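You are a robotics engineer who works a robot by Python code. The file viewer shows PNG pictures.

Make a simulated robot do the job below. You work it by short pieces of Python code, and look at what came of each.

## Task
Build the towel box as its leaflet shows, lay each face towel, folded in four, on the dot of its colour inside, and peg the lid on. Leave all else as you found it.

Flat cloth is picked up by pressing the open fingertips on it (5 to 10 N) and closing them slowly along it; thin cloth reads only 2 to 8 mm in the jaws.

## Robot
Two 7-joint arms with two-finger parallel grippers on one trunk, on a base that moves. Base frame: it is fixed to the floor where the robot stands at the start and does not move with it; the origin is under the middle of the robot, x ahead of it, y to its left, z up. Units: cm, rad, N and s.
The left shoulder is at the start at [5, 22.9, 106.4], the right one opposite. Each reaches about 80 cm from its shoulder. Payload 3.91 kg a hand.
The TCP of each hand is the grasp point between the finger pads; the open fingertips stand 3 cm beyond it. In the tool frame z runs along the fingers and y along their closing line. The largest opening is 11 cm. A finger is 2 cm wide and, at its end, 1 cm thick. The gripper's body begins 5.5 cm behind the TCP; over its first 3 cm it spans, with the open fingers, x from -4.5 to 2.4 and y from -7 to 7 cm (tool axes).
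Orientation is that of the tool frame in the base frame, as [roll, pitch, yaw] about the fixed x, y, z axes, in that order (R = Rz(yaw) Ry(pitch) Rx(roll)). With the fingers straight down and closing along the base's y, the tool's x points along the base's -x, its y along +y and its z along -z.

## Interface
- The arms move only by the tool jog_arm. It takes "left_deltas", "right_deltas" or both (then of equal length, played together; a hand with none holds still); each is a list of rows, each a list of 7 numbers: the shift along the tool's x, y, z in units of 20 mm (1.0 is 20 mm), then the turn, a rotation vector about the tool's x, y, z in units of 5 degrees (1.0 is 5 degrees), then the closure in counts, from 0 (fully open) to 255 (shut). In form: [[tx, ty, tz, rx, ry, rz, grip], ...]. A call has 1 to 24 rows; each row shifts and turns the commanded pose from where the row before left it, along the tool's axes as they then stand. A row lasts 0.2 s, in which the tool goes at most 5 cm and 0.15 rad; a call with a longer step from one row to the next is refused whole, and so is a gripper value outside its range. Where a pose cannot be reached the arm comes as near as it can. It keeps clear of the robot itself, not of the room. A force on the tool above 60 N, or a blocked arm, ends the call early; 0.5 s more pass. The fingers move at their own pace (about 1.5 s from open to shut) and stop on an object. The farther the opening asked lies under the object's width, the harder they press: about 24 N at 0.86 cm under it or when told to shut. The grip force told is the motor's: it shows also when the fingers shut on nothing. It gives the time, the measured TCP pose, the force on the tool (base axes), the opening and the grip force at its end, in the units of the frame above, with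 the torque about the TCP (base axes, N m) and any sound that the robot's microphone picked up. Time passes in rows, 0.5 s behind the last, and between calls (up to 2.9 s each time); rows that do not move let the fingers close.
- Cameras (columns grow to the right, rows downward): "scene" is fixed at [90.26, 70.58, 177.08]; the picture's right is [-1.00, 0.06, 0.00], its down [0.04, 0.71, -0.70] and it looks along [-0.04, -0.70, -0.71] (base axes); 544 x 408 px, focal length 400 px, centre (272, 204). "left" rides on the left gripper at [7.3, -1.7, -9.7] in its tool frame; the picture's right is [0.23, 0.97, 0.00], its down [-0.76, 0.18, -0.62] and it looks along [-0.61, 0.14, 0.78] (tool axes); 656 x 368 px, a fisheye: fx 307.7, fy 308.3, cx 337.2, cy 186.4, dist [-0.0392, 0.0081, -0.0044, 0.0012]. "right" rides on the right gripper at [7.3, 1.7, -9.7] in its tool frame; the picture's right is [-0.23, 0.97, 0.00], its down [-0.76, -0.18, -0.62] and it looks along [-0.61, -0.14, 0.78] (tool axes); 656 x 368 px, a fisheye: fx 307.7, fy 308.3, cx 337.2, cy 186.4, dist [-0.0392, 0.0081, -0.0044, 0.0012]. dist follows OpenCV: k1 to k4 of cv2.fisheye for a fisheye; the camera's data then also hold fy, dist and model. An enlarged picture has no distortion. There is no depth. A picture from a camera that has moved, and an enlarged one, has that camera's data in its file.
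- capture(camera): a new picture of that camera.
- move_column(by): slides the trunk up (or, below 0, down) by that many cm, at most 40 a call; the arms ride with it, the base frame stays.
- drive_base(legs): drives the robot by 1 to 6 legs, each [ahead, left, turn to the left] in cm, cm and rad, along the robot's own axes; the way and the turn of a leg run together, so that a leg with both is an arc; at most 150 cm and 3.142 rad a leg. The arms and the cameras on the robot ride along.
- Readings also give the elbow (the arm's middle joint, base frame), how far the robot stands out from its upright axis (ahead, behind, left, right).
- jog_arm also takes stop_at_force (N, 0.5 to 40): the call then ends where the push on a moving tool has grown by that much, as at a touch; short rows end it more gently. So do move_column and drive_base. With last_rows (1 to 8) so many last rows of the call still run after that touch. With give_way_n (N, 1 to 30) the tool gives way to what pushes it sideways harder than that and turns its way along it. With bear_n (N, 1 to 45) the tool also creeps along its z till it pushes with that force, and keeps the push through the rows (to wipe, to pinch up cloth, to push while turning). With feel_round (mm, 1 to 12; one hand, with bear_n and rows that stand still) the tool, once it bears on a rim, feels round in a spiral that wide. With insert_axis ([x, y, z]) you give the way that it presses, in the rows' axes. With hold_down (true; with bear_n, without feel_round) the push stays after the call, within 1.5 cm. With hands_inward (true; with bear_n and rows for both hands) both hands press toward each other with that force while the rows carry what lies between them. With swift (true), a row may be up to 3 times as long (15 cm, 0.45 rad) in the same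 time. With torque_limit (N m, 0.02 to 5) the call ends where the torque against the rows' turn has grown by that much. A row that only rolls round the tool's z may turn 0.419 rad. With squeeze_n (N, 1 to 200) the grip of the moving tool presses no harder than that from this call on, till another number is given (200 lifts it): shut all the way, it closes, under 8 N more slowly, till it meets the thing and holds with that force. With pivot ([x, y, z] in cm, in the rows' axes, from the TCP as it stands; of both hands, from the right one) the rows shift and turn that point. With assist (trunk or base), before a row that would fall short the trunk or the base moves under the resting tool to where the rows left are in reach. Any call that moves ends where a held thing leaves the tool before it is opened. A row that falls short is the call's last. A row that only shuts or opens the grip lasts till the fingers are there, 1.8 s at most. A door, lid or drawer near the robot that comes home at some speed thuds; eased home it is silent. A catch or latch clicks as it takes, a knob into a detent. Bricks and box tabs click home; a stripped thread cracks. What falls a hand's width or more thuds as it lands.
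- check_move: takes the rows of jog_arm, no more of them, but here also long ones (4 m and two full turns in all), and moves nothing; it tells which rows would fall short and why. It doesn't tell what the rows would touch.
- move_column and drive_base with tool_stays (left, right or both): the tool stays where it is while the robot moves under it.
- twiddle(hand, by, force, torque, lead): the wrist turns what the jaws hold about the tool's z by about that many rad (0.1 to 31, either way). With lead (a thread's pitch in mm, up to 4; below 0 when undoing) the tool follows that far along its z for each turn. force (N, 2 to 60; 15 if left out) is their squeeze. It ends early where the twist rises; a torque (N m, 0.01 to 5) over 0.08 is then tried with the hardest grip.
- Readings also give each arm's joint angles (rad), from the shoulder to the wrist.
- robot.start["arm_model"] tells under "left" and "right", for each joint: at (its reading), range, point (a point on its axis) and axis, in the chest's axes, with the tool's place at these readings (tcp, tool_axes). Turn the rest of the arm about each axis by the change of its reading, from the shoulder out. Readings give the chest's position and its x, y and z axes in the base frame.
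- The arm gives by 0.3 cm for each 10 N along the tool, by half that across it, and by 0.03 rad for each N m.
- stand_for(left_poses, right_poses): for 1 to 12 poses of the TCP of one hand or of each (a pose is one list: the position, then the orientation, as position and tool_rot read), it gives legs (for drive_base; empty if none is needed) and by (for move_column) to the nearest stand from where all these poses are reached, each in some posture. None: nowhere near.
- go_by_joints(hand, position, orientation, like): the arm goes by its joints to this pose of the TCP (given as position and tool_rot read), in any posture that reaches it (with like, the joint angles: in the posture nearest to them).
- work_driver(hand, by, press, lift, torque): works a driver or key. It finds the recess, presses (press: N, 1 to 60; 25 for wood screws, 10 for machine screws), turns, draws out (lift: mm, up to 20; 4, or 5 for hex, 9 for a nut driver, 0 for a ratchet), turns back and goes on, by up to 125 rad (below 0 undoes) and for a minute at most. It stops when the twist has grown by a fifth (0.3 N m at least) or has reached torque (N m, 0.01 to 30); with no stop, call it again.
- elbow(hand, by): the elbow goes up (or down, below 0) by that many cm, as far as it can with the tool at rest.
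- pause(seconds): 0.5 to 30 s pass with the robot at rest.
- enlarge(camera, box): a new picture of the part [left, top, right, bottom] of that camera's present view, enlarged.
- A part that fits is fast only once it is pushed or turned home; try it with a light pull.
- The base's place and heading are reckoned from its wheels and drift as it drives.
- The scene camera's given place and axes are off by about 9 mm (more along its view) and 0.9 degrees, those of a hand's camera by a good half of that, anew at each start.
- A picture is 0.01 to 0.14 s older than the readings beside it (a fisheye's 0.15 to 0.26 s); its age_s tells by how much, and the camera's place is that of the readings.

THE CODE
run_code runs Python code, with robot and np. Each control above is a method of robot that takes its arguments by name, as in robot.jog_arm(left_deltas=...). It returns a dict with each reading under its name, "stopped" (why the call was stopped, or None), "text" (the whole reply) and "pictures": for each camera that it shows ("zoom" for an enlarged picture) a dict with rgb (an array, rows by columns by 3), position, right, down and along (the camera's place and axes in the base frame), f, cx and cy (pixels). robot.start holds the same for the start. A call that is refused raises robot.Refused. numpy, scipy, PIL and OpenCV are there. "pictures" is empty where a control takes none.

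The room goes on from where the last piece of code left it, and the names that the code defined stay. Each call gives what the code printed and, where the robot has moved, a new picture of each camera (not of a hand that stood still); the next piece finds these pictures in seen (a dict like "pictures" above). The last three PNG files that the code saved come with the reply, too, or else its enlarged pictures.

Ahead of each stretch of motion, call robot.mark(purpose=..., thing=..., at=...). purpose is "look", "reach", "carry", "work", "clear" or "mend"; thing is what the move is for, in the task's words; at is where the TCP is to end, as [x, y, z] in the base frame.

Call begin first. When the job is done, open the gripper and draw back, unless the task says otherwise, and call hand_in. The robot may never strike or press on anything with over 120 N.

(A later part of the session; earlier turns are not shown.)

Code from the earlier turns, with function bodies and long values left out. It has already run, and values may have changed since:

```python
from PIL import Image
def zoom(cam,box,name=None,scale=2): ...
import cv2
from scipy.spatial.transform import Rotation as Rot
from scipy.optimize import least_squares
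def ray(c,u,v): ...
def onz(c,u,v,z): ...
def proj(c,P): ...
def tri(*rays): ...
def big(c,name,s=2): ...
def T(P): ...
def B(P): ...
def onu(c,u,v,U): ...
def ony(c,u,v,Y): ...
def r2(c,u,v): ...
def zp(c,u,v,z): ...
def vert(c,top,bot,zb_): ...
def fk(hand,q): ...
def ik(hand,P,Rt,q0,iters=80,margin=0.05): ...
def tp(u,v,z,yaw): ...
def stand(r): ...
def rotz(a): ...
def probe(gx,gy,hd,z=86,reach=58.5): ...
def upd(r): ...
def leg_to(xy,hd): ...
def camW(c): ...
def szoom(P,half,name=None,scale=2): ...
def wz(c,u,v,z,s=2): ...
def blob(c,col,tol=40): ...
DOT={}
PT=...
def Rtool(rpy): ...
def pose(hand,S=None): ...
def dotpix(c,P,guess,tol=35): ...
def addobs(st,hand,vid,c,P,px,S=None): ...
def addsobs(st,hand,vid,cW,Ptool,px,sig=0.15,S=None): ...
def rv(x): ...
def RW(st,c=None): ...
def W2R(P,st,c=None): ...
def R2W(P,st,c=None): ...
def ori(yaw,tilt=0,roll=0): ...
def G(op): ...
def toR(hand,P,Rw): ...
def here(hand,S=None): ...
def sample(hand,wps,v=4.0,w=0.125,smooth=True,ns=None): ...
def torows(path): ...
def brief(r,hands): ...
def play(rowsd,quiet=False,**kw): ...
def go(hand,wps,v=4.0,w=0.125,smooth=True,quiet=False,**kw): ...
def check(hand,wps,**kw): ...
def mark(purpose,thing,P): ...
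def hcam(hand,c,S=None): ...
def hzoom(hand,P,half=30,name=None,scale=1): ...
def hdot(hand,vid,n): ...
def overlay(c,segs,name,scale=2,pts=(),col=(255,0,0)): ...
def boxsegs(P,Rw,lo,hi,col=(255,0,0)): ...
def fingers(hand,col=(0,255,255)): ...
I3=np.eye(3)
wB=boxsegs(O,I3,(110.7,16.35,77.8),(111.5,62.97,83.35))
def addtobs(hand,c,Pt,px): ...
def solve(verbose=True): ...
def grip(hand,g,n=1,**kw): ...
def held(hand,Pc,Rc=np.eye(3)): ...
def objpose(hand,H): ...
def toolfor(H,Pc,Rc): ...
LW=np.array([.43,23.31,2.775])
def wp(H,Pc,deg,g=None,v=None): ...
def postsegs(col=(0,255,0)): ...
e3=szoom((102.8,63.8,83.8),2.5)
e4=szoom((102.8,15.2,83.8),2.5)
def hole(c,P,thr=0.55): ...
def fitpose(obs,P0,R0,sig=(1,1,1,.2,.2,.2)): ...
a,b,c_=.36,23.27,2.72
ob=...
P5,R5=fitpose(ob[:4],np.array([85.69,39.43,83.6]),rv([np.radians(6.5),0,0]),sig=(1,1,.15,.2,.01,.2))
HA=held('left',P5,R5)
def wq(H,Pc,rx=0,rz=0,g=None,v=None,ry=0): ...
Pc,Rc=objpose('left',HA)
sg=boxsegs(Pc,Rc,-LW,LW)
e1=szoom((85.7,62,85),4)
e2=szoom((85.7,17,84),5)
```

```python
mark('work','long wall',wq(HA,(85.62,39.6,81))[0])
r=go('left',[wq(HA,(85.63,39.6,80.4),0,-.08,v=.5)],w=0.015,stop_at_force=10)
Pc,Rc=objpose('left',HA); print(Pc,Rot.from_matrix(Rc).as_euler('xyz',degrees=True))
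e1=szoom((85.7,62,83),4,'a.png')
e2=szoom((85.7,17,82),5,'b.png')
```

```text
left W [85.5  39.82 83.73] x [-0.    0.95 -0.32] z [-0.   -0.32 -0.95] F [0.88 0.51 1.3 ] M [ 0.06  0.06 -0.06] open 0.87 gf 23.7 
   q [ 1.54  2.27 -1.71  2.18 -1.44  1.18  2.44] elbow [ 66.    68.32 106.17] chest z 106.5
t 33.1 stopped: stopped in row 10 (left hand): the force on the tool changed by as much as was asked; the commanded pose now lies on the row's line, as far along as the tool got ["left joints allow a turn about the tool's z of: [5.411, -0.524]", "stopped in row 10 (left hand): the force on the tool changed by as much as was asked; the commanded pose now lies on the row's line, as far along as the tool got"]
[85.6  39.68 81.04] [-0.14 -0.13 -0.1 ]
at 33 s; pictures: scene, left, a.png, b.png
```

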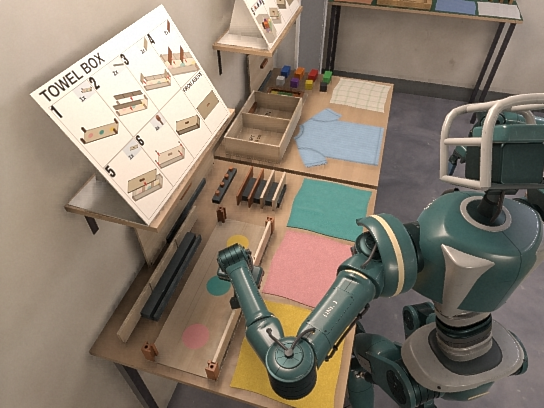

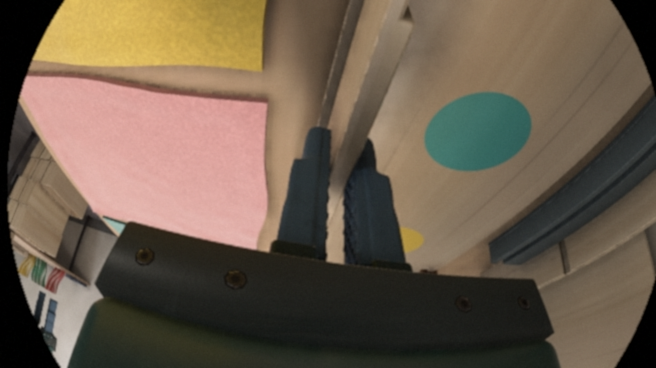

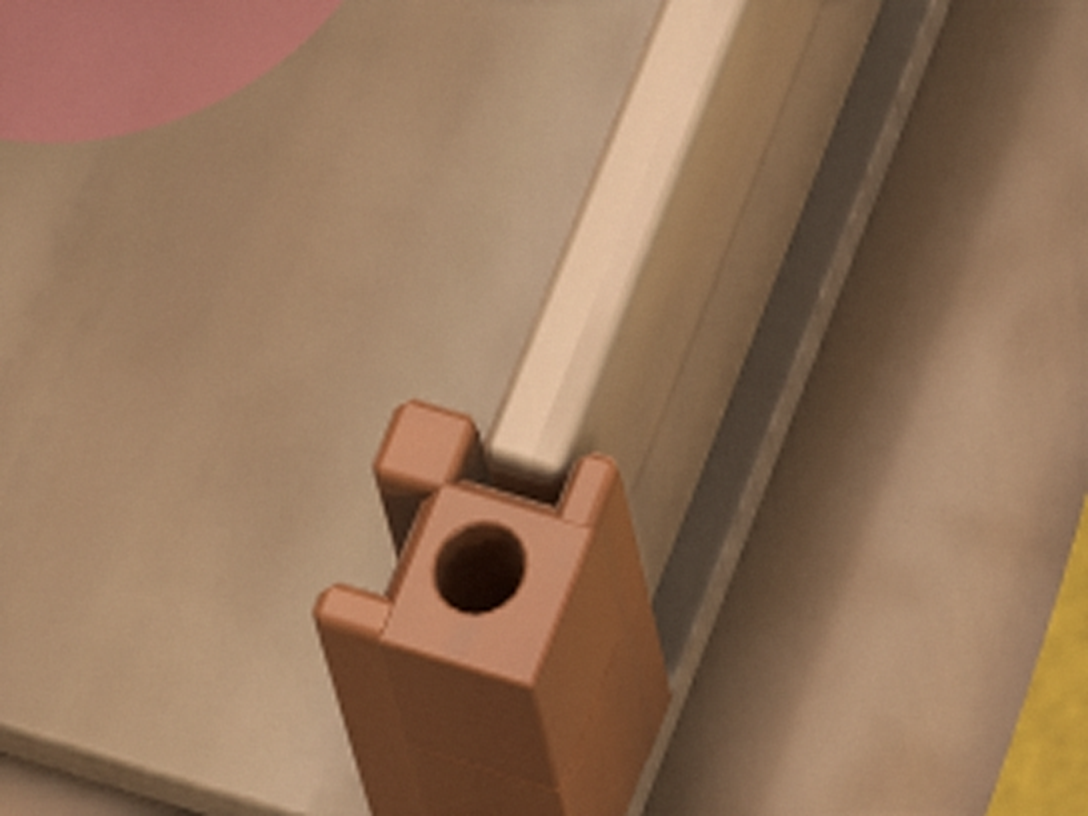

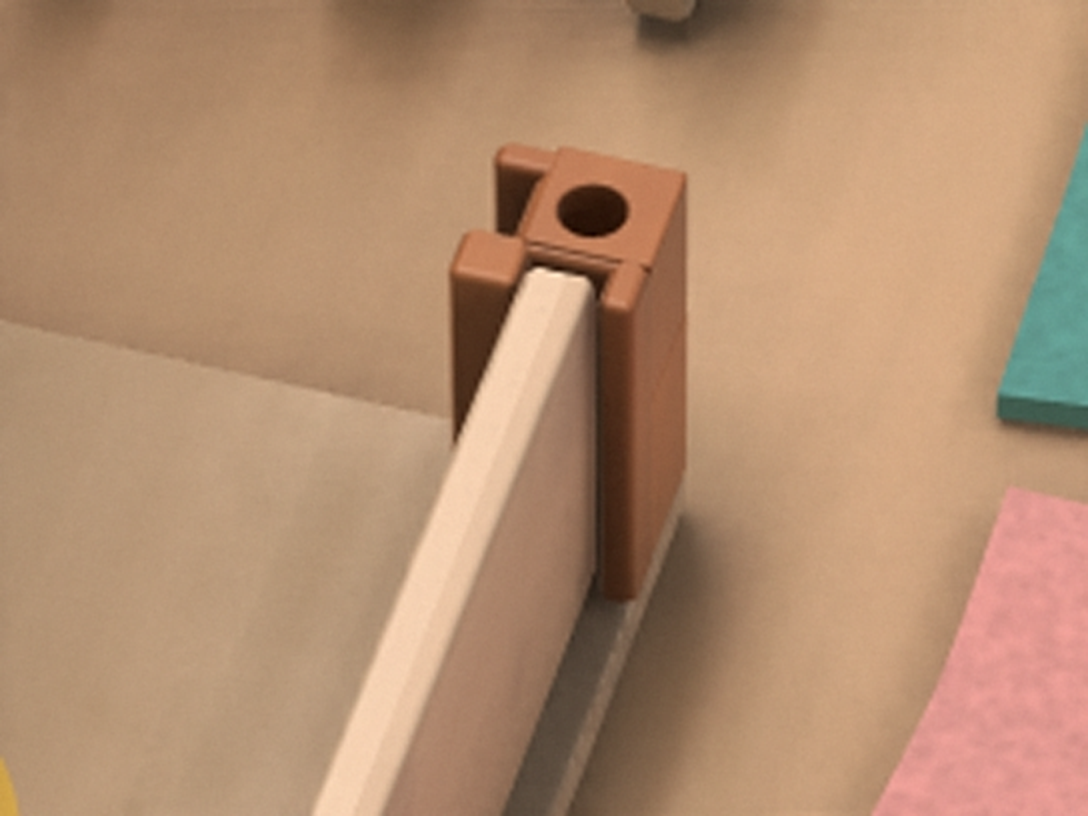

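```python
def boxupd(names=('hNL','hNR','hFL','hFR')):
    src=[];dst=[]
    for n in names:
        c=szoom(PT[n],2.5); P,ax=hole(c,PT[n]); ok=abs(ax-.85).max()<0.07; print(n,P,ax,ok)
        if ok: src.append(PT[n][:2]);dst.append(P[:2])
    src,dst=np.array(src),np.array(dst); a,b=src-src.mean(0),dst-dst.mean(0)
    th=np.arctan2((a[:,0]*b[:,1]-a[:,1]*b[:,0]).sum(),(a*b).sum()) if len(src)>1 else 0
    for n in('hNL','hNR','hFL','hFR','yel','teal','pink'):
        PT[n]=np.r_[rotz(th)[:2,:2]@(PT[n][:2]-src.mean(0))+dst.mean(0),PT[n][2]]
        if n in DOT: DOT[n]=PT[n]
    d=PT['hNL']+PT['hFL']-PT['hNR']-PT['hFR']; BOX['yaw']=np.degrees(np.arctan2(-d[0],d[1])); BOX['c']=sum(PT[n] for n in('hNL','hNR','hFL','hFR'))/4
    print('box',BOX)
BOX={}
solve(); 
P,Rw=here('left'); RB=ori(90,18)
mark('clear','long wall',P+[0,1,5])
grip('left',G(2.6),quiet=True)
wps=[(P+[0,.6,4.3],Rw,None,2.5),((95,41,89),RB,None),((109,41.3,88.6),RB,None),((111.1,41.3,87.6),RB,None,2)]
check('left',wps)
mark('reach','second long wall',(111.1,41.3,83.6))
r=go('left',wps)
boxupd()
hdot('left',5,'teal')
h6=zoom('left',[240,0,440,260]); overlay(hcam('left',h6),wB+fingers('left'),'a.png')
s4=szoom((111.1,41,86),7); overlay(s4,wB+fingers('left'),'b.png')
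```

```text
scale -0.0029 tilt deg [0.1  0.17] tz 0.59 stand {1: (array([0.22, 1.44]), 0.9)}
left cam [0.24 0.08 0.11] [0.37 0.04 0.34] hand [-0.   -0.   -0.01] [-0.12 -0.14 -0.23]
right cam [ 0.  0. -0.] [ 0.  0. -0.] hand [0. 0. 0.] [-0.  0. -0.]
res [1.  1.5 1.4 0.7 2.7 0.4 0.8 2.4 1.1 0.8 1.3 0.5 1.8 3.9 0.6 0.6 0.5 0.3 0.6 1.3 1.1 0.4 0.8 1.3 2.4 1.5 0.6]
view 1 [ 0.07 -0.01  0.02] [-0.09 -0.01  0.11]
view 2 [-0.13 -0.12 -0.05] [-0.05 -0.04 -0.13]
view 3 [-0.02  0.07  0.04] [ 0.02  0.   -0.04]
view 4 [ 0.06  0.06 -0.02] [ 0.08 -0.05 -0.07]
13 rows; every row is in reach
left W [111.13  41.31  87.52] x [-0.    0.95 -0.31] z [-0.01 -0.31 -0.95] F [0.66 0.23 0.3 ] M [-0.02  0.09 -0.03] open 2.55 gf 0.0 
   q [ 1.49  1.57 -1.5   0.86 -1.26  1.48  1.86] elbow [ 82.05  54.15 105.94] chest z 106.55
t 37.0 stopped: None ["left joints allow a turn about the tool's z of: [4.887, -1.047]"]
hNL [85.53 64.03 83.8 ] [0.85 0.87] True
hNR [85.54 15.36 83.8 ] [0.85 0.86] True
hFL [102.57  64.05  83.8 ] [0.81 0.85] True
hFR [102.55  15.39  83.8 ] [0.82 0.86] True
box {'yaw': np.float64(-0.007529781124045504), 'c': array([94.05, 39.71, 83.8 ])}
teal [422.   554.25] [415.48 550.07] (6.675825595855713, 6.812541961669922)
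at 37 s; pictures: scene, left, a.png, b.png
```

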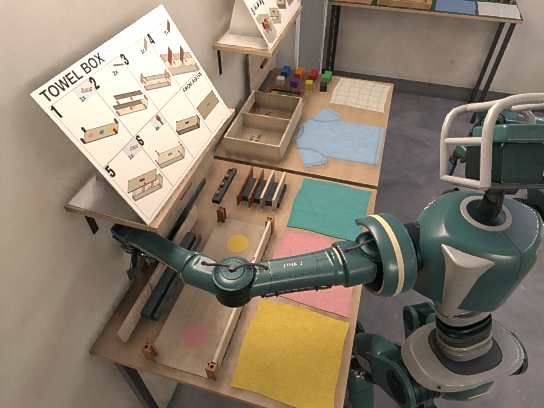

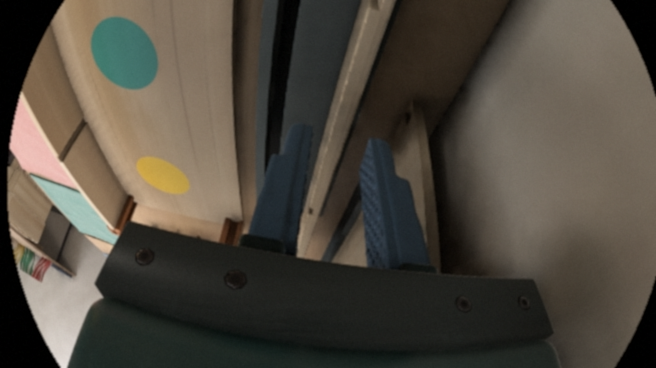

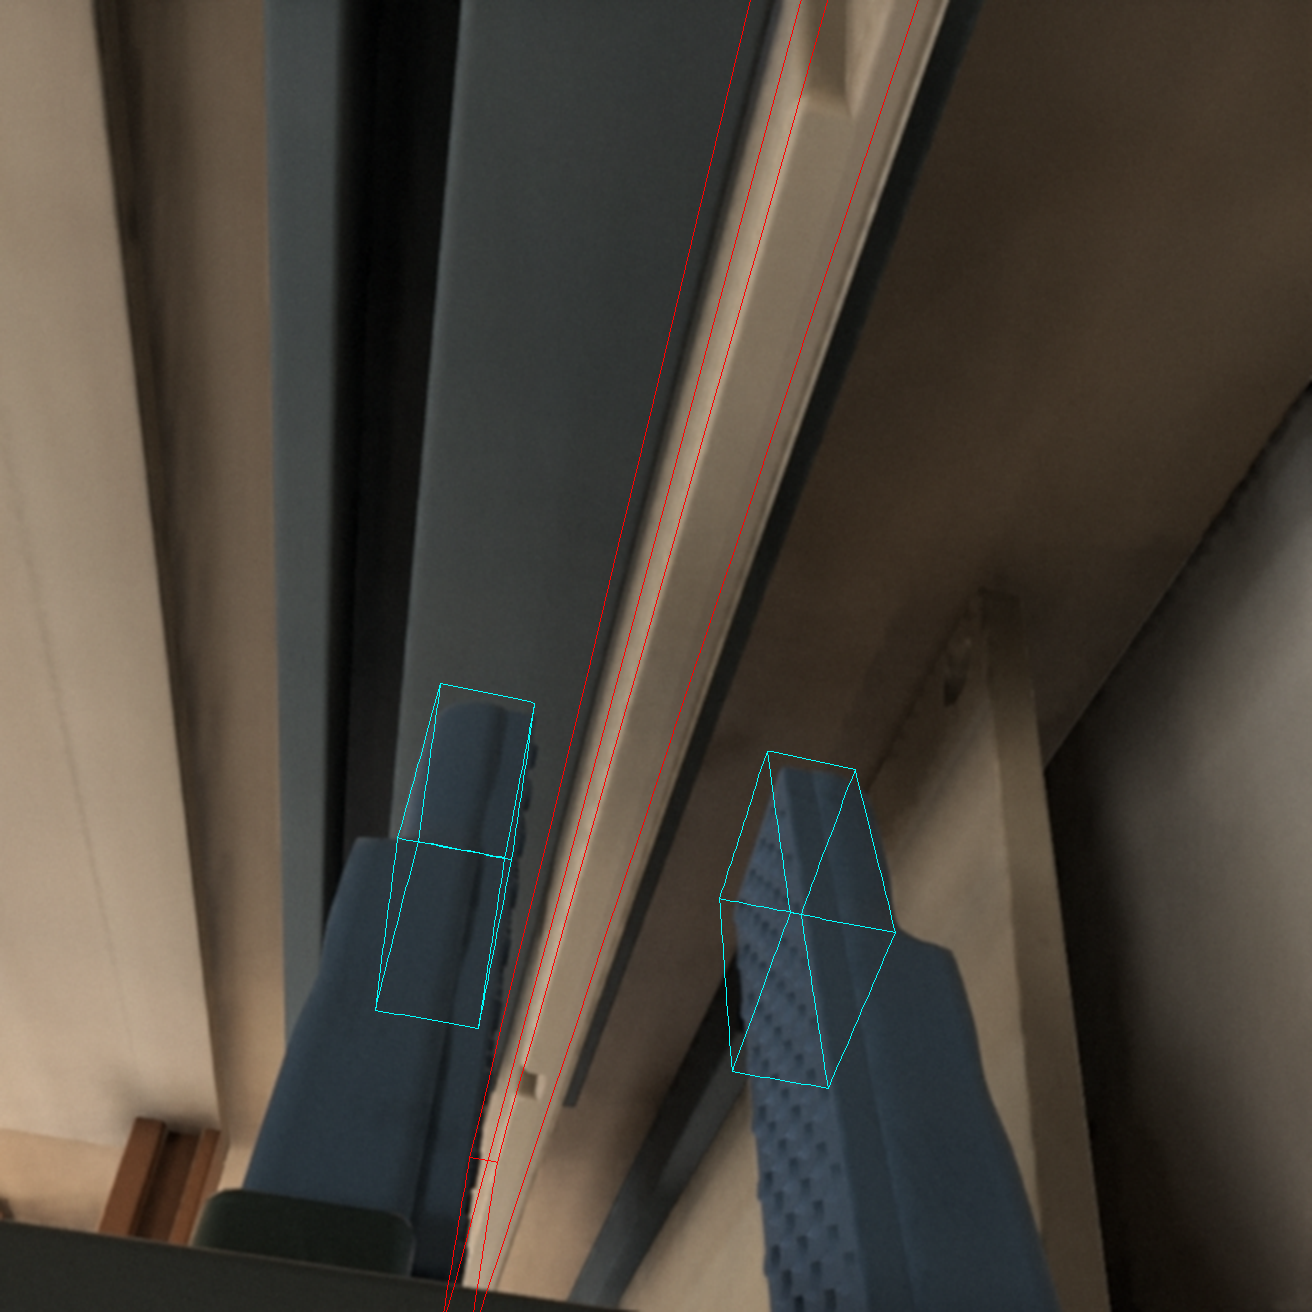

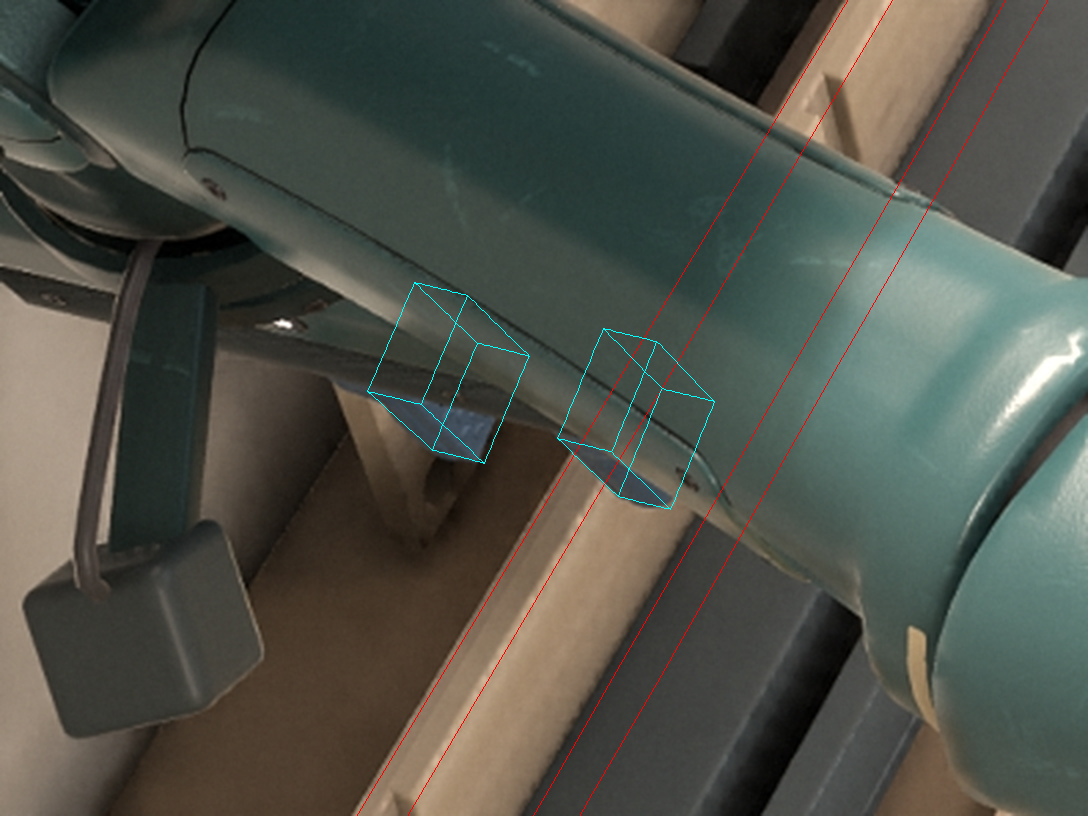

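```python
c=hcam('left',h6); print('lid end',wz(c,1000,592,77.8),vert if 0 else '')
o_,d_=ray(c,1070/2,1200/2); print(o_+d_*(116.2-o_[0])/d_[0])
r=go('left',[((111.16,41.3,83.6),RB,None)],v=1.5,stop_at_force=6)
if not r['stopped']:
    r=grip('left',255)
    HB=held('left',(111.10,39.66,80.575))
    uF=(PT['hFL'][0]+PT['hFR'][0])/2; vF=BOX['c'][1]
    mark('carry','second long wall',wq(HB,(uF,vF,81))[0])
    r=go('left',[wq(HB,(111.1,39.66,83.5),v=1.5),wq(HB,(110,39.66,87.6),v=2),wq(HB,(104,vF,87.7),v=2.5),wq(HB,(uF,vF,87.1),v=1.5)])
    Pc,Rc=objpose('left',HB); print(Pc,Rot.from_matrix(Rc).as_euler('xyz',degrees=True))
    sg=boxsegs(Pc,Rc,-LW,LW)
    e1=szoom((102.6,62,86),4.5); overlay(e1,sg+postsegs(),'a.png')
    e2=szoom((102.6,17,86),5.5); overlay(e2,sg+postsegs(),'b.png')
```

```text
lid end [116.56  39.17  77.8 ] 
[116.2   39.88  88.33]
left W [111.23  41.24  83.59] x [ 0.    0.95 -0.3 ] z [ 0.   -0.3  -0.95] F [0.63 0.32 0.  ] M [-0.04  0.09 -0.02] open 2.55 gf 0.0 
   q [ 1.39  1.55 -1.57  0.85 -1.15  1.35  1.82] elbow [ 82.14  53.85 105.51] chest z 106.55
t 39.0 stopped: None ["left joints allow a turn about the tool's z of: [4.712, -1.047]"]
left W [111.22  41.4   83.58] x [ 0.    0.95 -0.31] z [ 0.   -0.31 -0.95] F [0.88 0.51 0.3 ] M [-0.05  0.07 -0.03] open 0.87 gf 23.5 
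   q [ 1.39  1.56 -1.57  0.85 -1.14  1.35  1.81] elbow [ 82.06  54.14 105.5 ] chest z 106.55
t 39.8 stopped: None ["left joints allow a turn about the tool's z of: [4.712, -1.047]"]
left W [102.7   41.3   90.09] x [ 0.    0.95 -0.31] z [-0.   -0.31 -0.95] F [ 0.89  0.19 -1.  ] M [-0.01  0.11 -0.04] open 0.87 gf 24.2 
   q [ 1.56  1.87 -1.49  1.43 -1.31  1.47  2.14] elbow [ 76.29  61.74 106.11] chest z 106.49
t 42.6 stopped: None ["left joints allow a turn about the tool's z of: [5.061, -0.873]"]
[102.56  39.57  87.08] [ 0.12  0.22 -0.19]
at 43 s; pictures: scene, left, a.png, b.png
```

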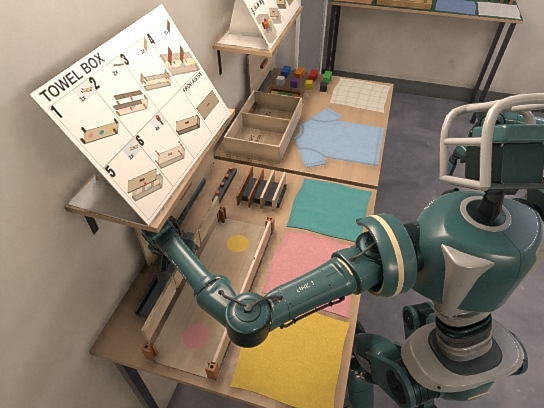

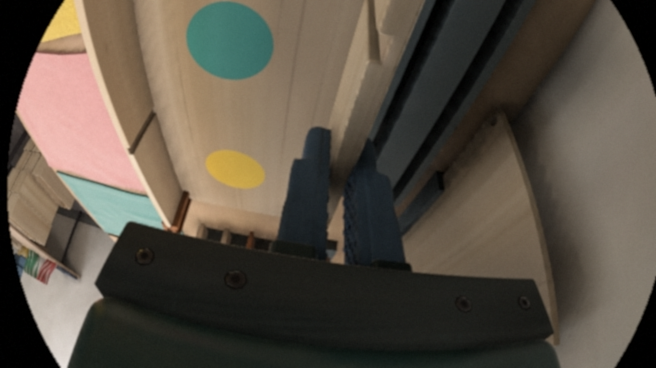

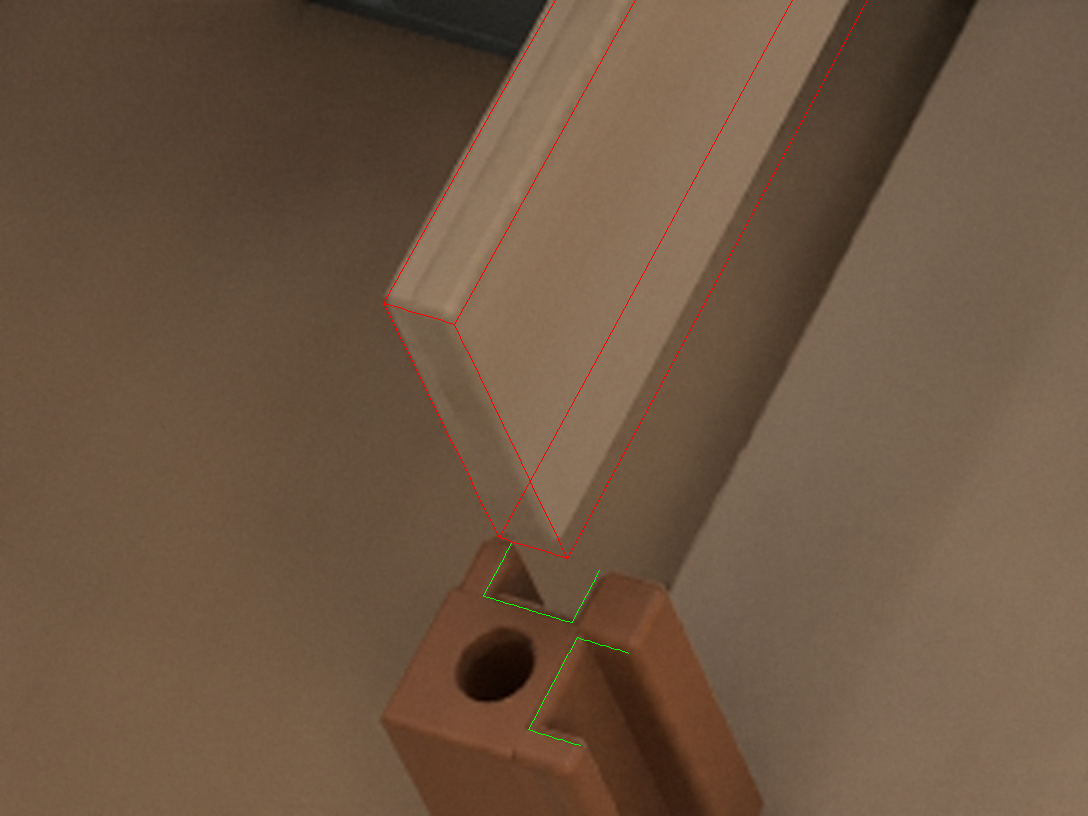

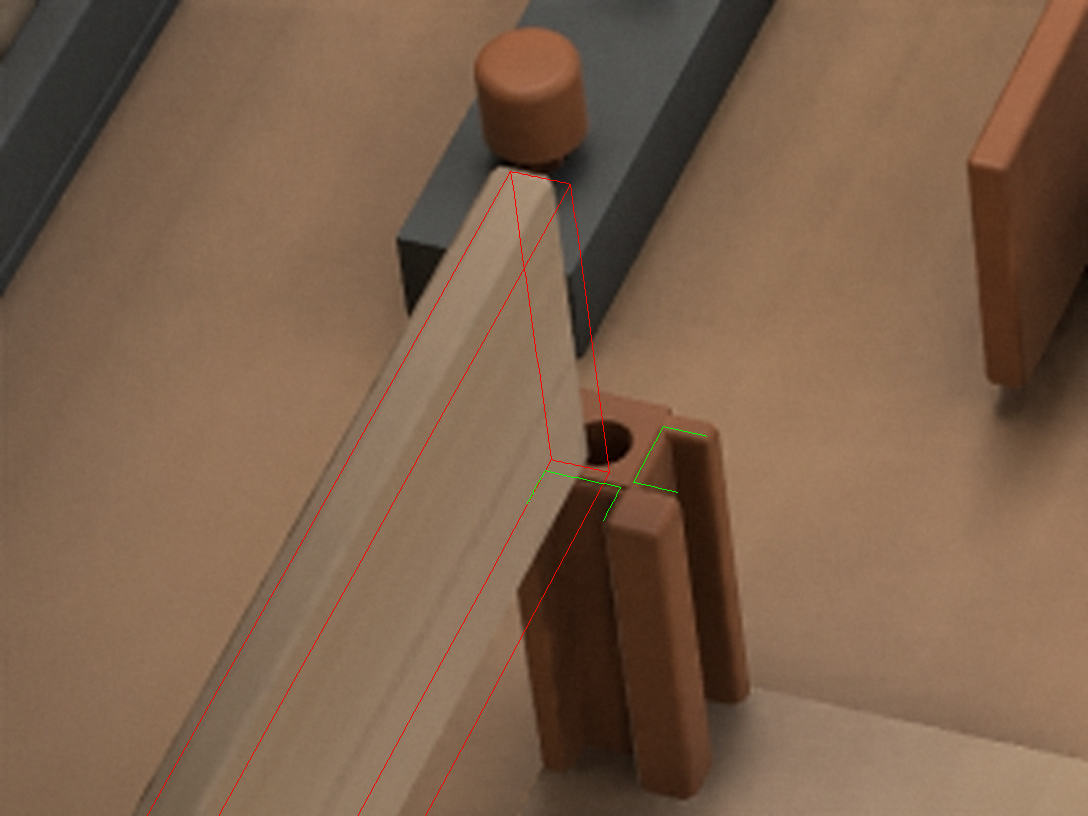

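```python
ob=[(e1,(.43,23.30,2.775),(383/2,299/2)),(e1,(-.42,23.33,2.775),(455/2,321/2)),(e2,(.39,-23.25,2.775),(499/2,165/2)),(e2,(-.4,-23.29,2.775),(553/2,177/2))]
P5,R5=fitpose(ob,Pc,Rc,sig=(1,1,.08,.003,.004,.2)); print(P5,Rot.from_matrix(R5).as_euler('xyz',degrees=True))
HB=held('left',P5,R5)
mark('work','second long wall',wq(HB,(uF,vF,81))[0])
r=go('left',[wq(HB,(uF,vF,86.8),v=.5),wq(HB,(uF,vF,85.7),v=.4)],stop_at_force=3)
Pc,Rc=objpose('left',HB); print(Pc,Rot.from_matrix(Rc).as_euler('xyz',degrees=True))
sg=boxsegs(Pc,Rc,-LW,LW)
e1=szoom((102.6,62,86),4.5); overlay(e1,sg,'a.png')
e2=szoom((102.6,17,86),5.5); overlay(e2,sg,'b.png')
```

```text
fit res 0.5
[102.68  39.51  87.09] [0.04 0.21 0.05]
left W [102.54  41.52  88.79] x [ 0.01  0.95 -0.3 ] z [ 0.01 -0.3  -0.95] F [ 0.57 -0.44  0.1 ] M [ 0.17  0.13 -0.03] open 0.87 gf 23.7 
   q [ 1.55  1.88 -1.53  1.45 -1.31  1.42  2.13] elbow [ 76.02  61.96 106.18] chest z 106.49
t 44.2 stopped: None ["left joints allow a turn about the tool's z of: [5.061, -0.873]"]
[102.55  39.75  85.79] [ 0.44 -0.29  0.1 ]
at 44 s; pictures: scene, left, a.png, b.png
```

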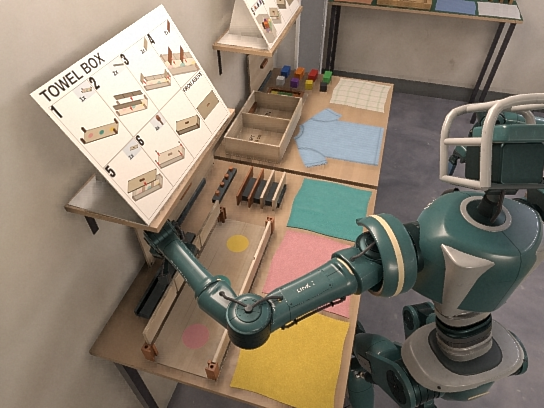

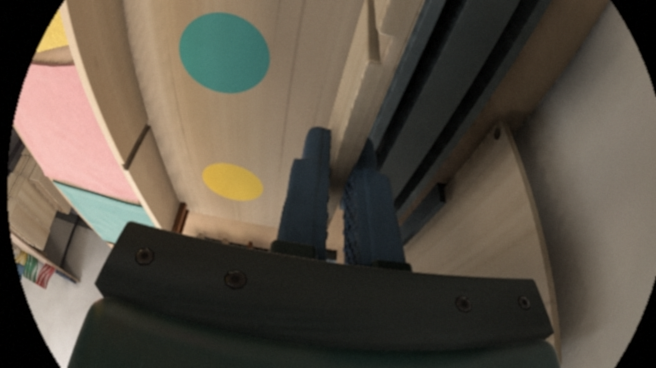

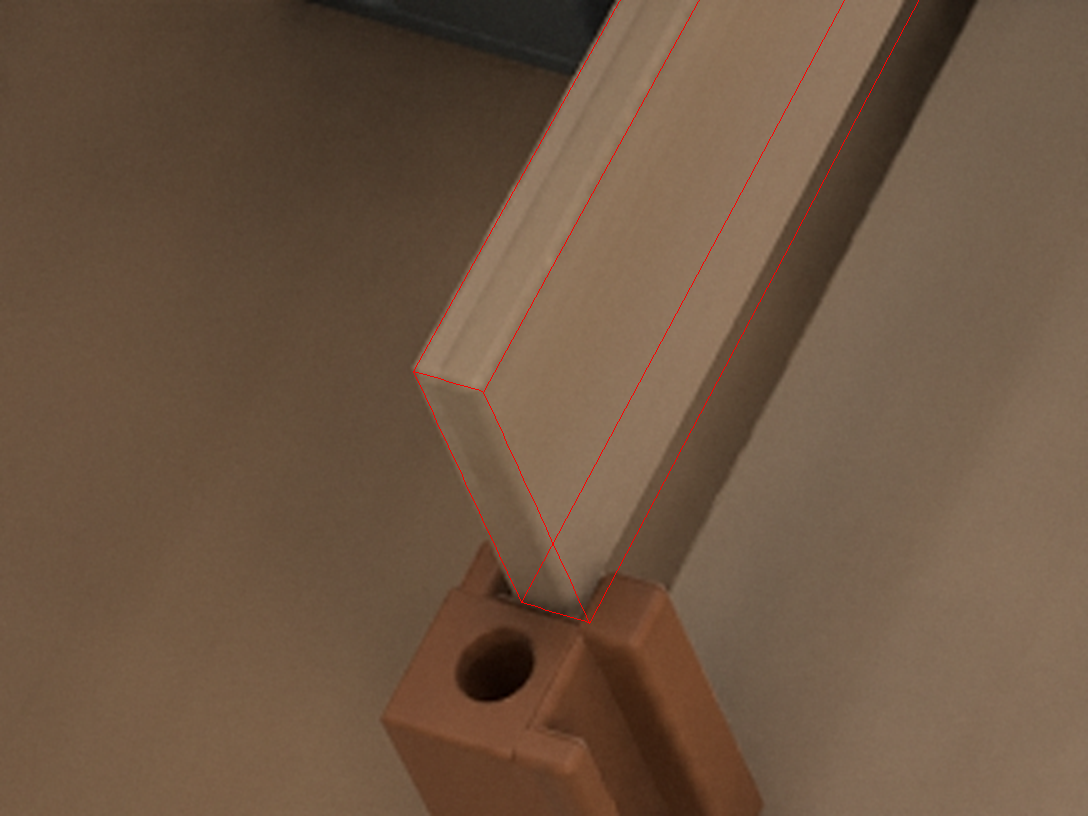

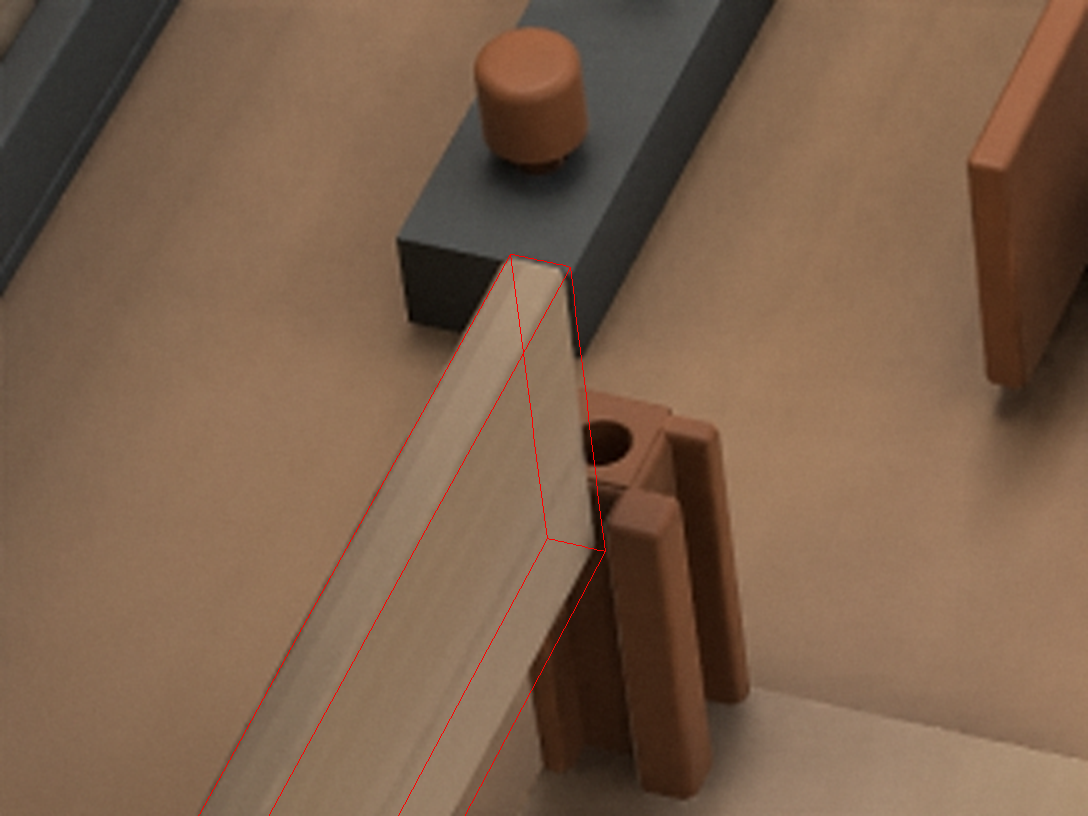

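```python
r=go('left',[wq(HB,(uF,vF-0.14,85.8),v=.3),wq(HB,(uF,vF-0.14,85.0),v=.4)],stop_at_force=3)
Pc,Rc=objpose('left',HB); print(Pc,Rot.from_matrix(Rc).as_euler('xyz',degrees=True))
sg=boxsegs(Pc,Rc,-LW,LW)
e1=szoom((102.6,62,86),4.5); overlay(e1,sg,'a.png')
e2=szoom((102.6,17,86),5.5); overlay(e2,sg,'b.png')
```

```text
left W [102.56  41.34  87.98] x [ 0.    0.95 -0.32] z [ 0.   -0.32 -0.95] F [ 0.51  0.38 -0.7 ] M [-0.05  0.13 -0.11] open 0.87 gf 24.2 
   q [ 1.54  1.88 -1.55  1.44 -1.29  1.4   2.12] elbow [ 76.13  61.86 106.1 ] chest z 106.49
t 45.5 stopped: None ["left joints allow a turn about the tool's z of: [5.061, -0.873]"]
[102.56  39.54  84.99] [-0.19 -0.01  0.12]
at 46 s; pictures: scene, left, a.png, b.png
```

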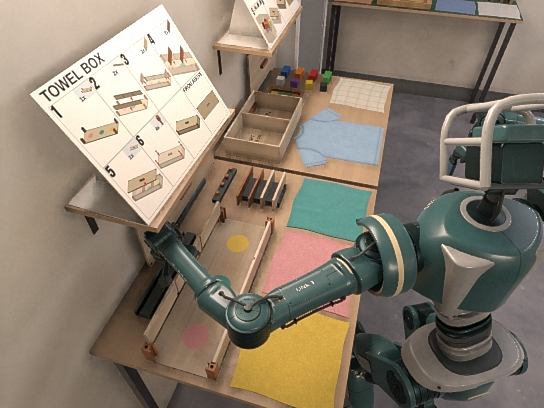

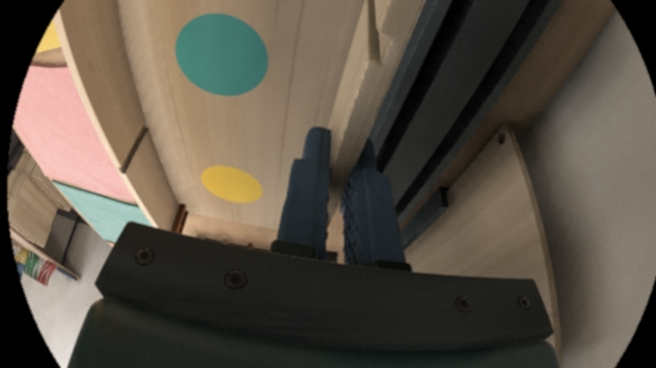

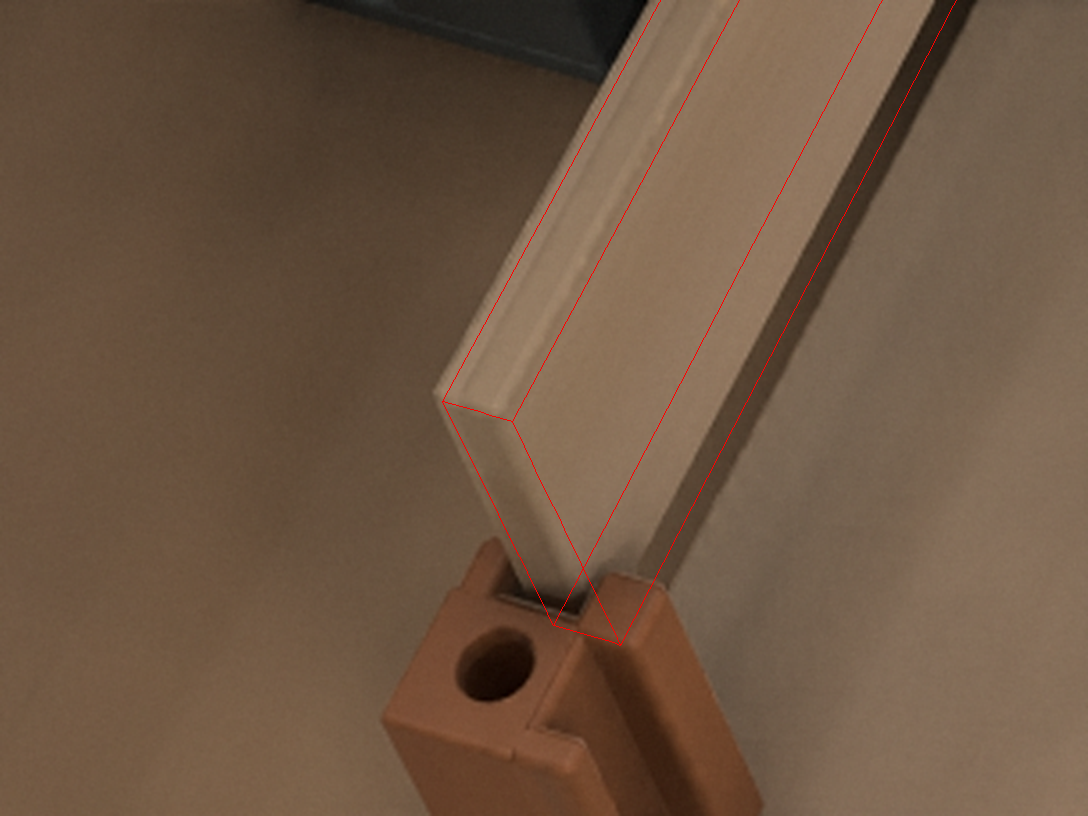

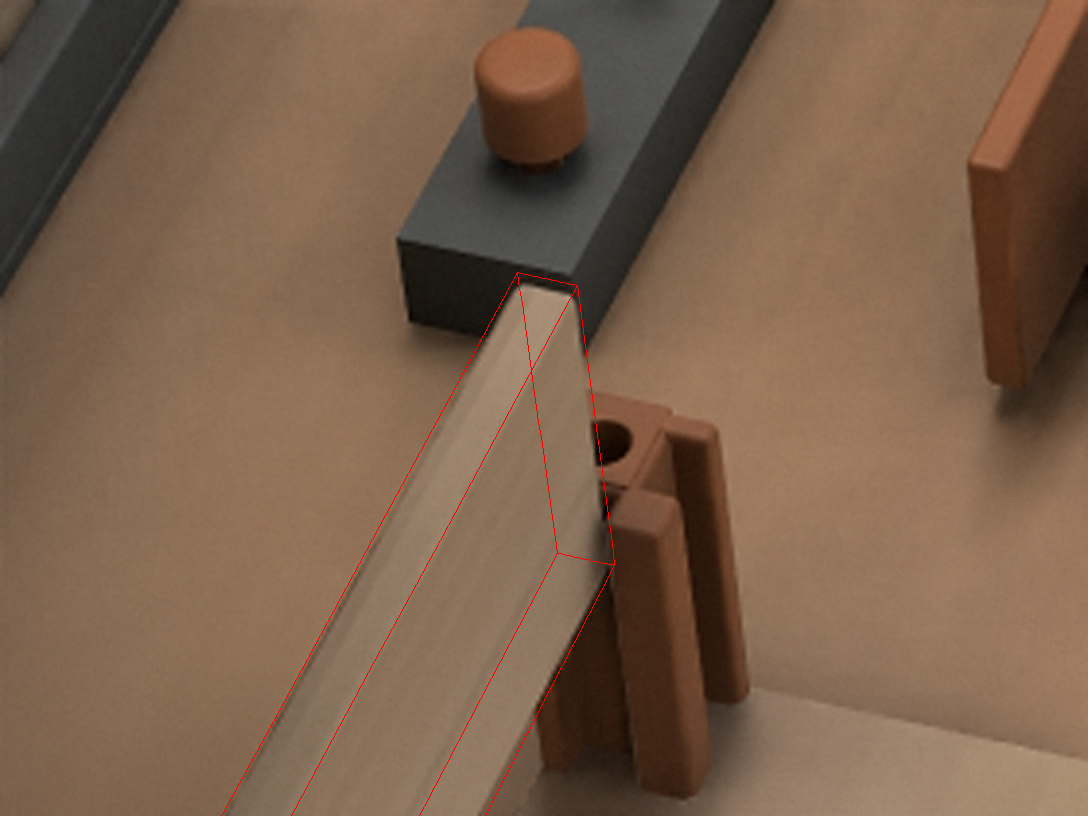

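```python
r=go('left',[wq(HB,(uF+.02,vF-0.12,80.4),v=.6)],stop_at_force=10)
Pc,Rc=objpose('left',HB); print(Pc,Rot.from_matrix(Rc).as_euler('xyz',degrees=True))
e1=szoom((102.6,62,83),4); e2=szoom((102.6,17,82),5); Image.fromarray(np.hstack([e1['rgb'],e2['rgb']])).save('a.png')
g1=szoom((93.5,6.8,81),6.5,'b.png'); g2=szoom((93.5,-8.5,82),6.5,'c.png')
```

```text
left W [102.57  41.36  83.77] x [ 0.    0.95 -0.32] z [ 0.01 -0.32 -0.95] F [0.45 0.81 6.5 ] M [ 0.01  0.14 -0.08] open 0.87 gf 24.7 
   q [ 1.53  1.87 -1.67  1.43 -1.26  1.26  2.08] elbow [ 76.3   61.71 105.8 ] chest z 106.29
t 47.8 stopped: None ["left joints allow a turn about the tool's z of: [5.061, -0.873]"]
[102.58  39.55  80.78] [-0.3  -0.18  0.18]
at 48 s; pictures: scene, left, a.png, b.png, c.png
```

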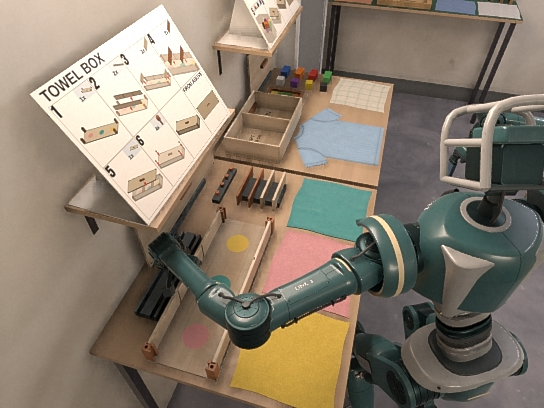

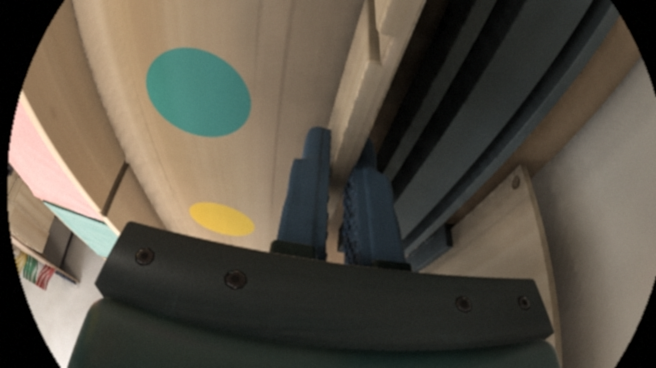

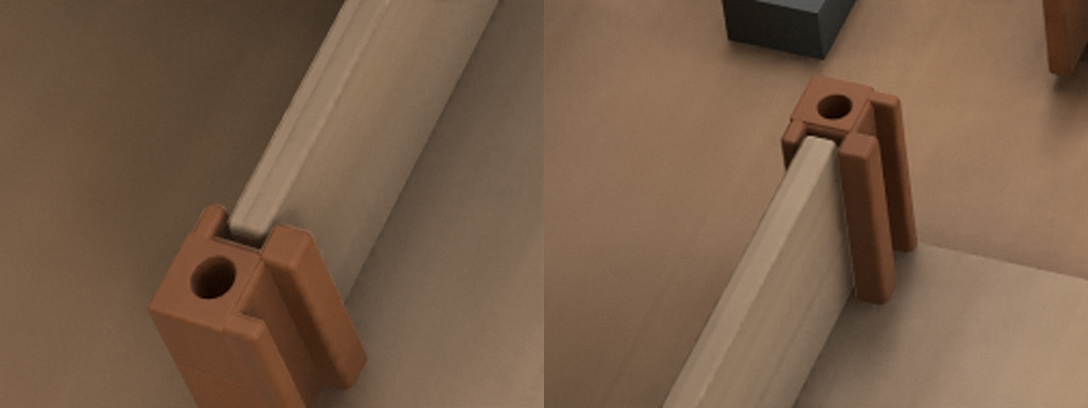

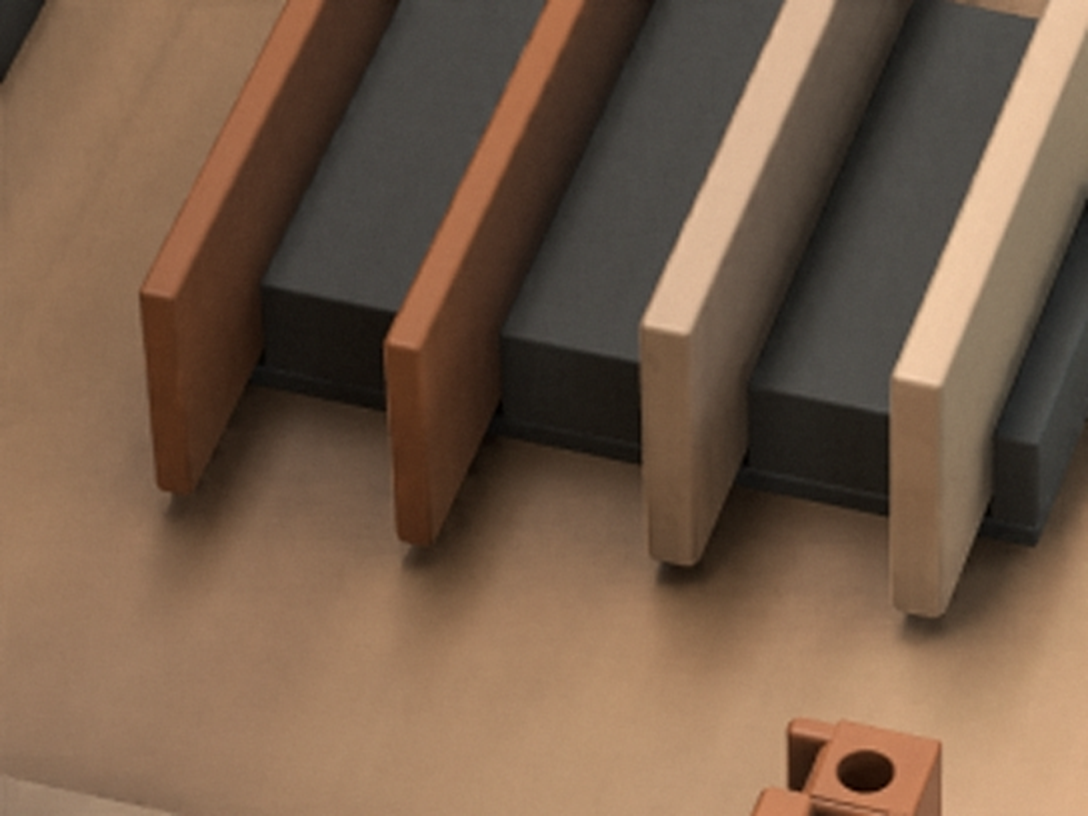

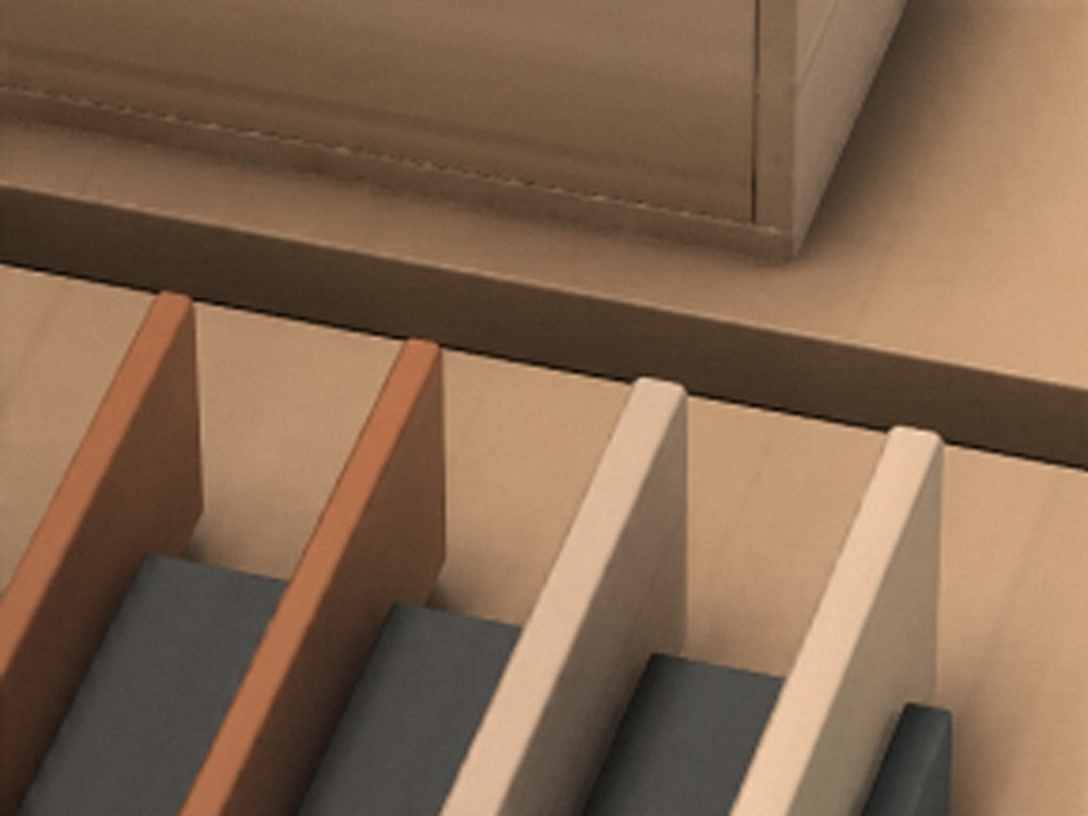

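```python
PAN={}
for n,(t1,b1,t2) in dict(E1=((918,383),(918,616),(917,429)),E2=((666,330),(674,566),(661,380)),D1=((402,346),(414,546),(425,341)),D2=((157,294),(173,493),(176,294))).items():
    Pb=wz(g1,*b1,77.85); o_,d_=ray(g1,t1[0]/2,t1[1]/2); Pt=o_+d_*(Pb[1]+.05-o_[1])/d_[1]
    zt=83.35 if n[0]=='E' else 82.5
    a,b=wz(g1,*t1,zt),wz(g2,*t2,zt); print(n,Pb,Pt,a,b,(a+b)/2,a[1]-b[1]); PAN[n]=np.r_[((a+b)/2)[:2],(zt+77.85)/2]
print('thick',wz(g1,891,378,83.35)-wz(g1,945,388,83.35),wz(g1,385,343,82.5)-wz(g1,420,349,82.5))
```

```text
E1 [87.25  6.61 77.85] [87.25  6.66 83.28] [87.23  6.73 83.35] [87.27 -8.18 83.35] [87.25 -0.72 83.35] 14.910251956255038
E2 [91.41  6.66 77.85] [91.42  6.71 83.34] [91.42  6.72 83.35] [91.46 -8.17 83.35] [91.44 -0.73 83.35] 14.892760734156752
D1 [95.65  7.43 77.85] [95.64  7.48 82.54] [95.65  7.44 82.5 ] [95.64 -8.98 82.5 ] [95.64 -0.77 82.5 ] 16.424508292639885
D2 [99.87  7.4  77.85] [99.83  7.45 82.52] [99.84  7.43 82.5 ] [99.84 -8.96 82.5 ] [99.84 -0.77 82.5 ] 16.38992046936208
thick [0.88 0.03 0.  ] [0.58 0.03 0.  ]
at 48 s; pictures: none, as the robot has not moved
```

```python
P,Rw=here('left'); RE=ori(-90,-15)
mark('clear','second long wall',P+[0,1,5])
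grip('left',G(2.6),quiet=True)
E=PAN['E1']
wps=[(P+[0,.6,4.5],Rw,None,2.5),((95,30,90),ori(45,12),None),((90,12,90),ori(-25,-4),None),((E[0],E[1]+.4,87.6),RE,None)]
check('left',wps,w=.14)
mark('reach','end wall',(E[0],E[1]+.4,83.7))
r=go('left',wps,w=.14)
boxupd()
def pansegs(n):
    d=dict(E=np.array([.43,7.47,2.75]),D=np.array([.29,8.22,2.325]))[n[0]]; return boxsegs(PAN[n],I3,-d,d)
h6=zoom('left',[240,0,440,260]); overlay(hcam('left',h6),pansegs('E1')+pansegs('E2')+fingers('left'),'a.png')
s4=szoom((E[0],0,86),7); overlay(s4,pansegs('E1')+fingers('left'),'b.png')
```

```text
28 rows; every row is in reach
left W [87.2  -0.26 87.28] x [ 0.   -0.97  0.26] z [-0.   -0.26 -0.97] F [0.88 0.19 0.1 ] M [-0.03  0.13 -0.03] open 2.55 gf 0.1 
   q [ 1.5   0.92 -1.47  1.49 -1.61  1.35  0.  ] elbow [ 85.28  34.68 104.45] chest z 106.28
t 55.3 stopped: None ["left joints allow a turn about the tool's z of: [2.967, -2.967]"]
hNL [85.54 64.02 83.8 ] [0.86 0.88] True
hNR [85.42 14.85 83.8 ] [1.54 2.34] False
hFL [102.57  64.06  83.8 ] [0.81 0.85] True
hFR [102.56  15.4   83.8 ] [0.81 0.85] True
box {'yaw': np.float64(-0.010137204400270166), 'c': array([94.05, 39.71, 83.8 ])}
at 55 s; pictures: scene, left, a.png, b.png
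```

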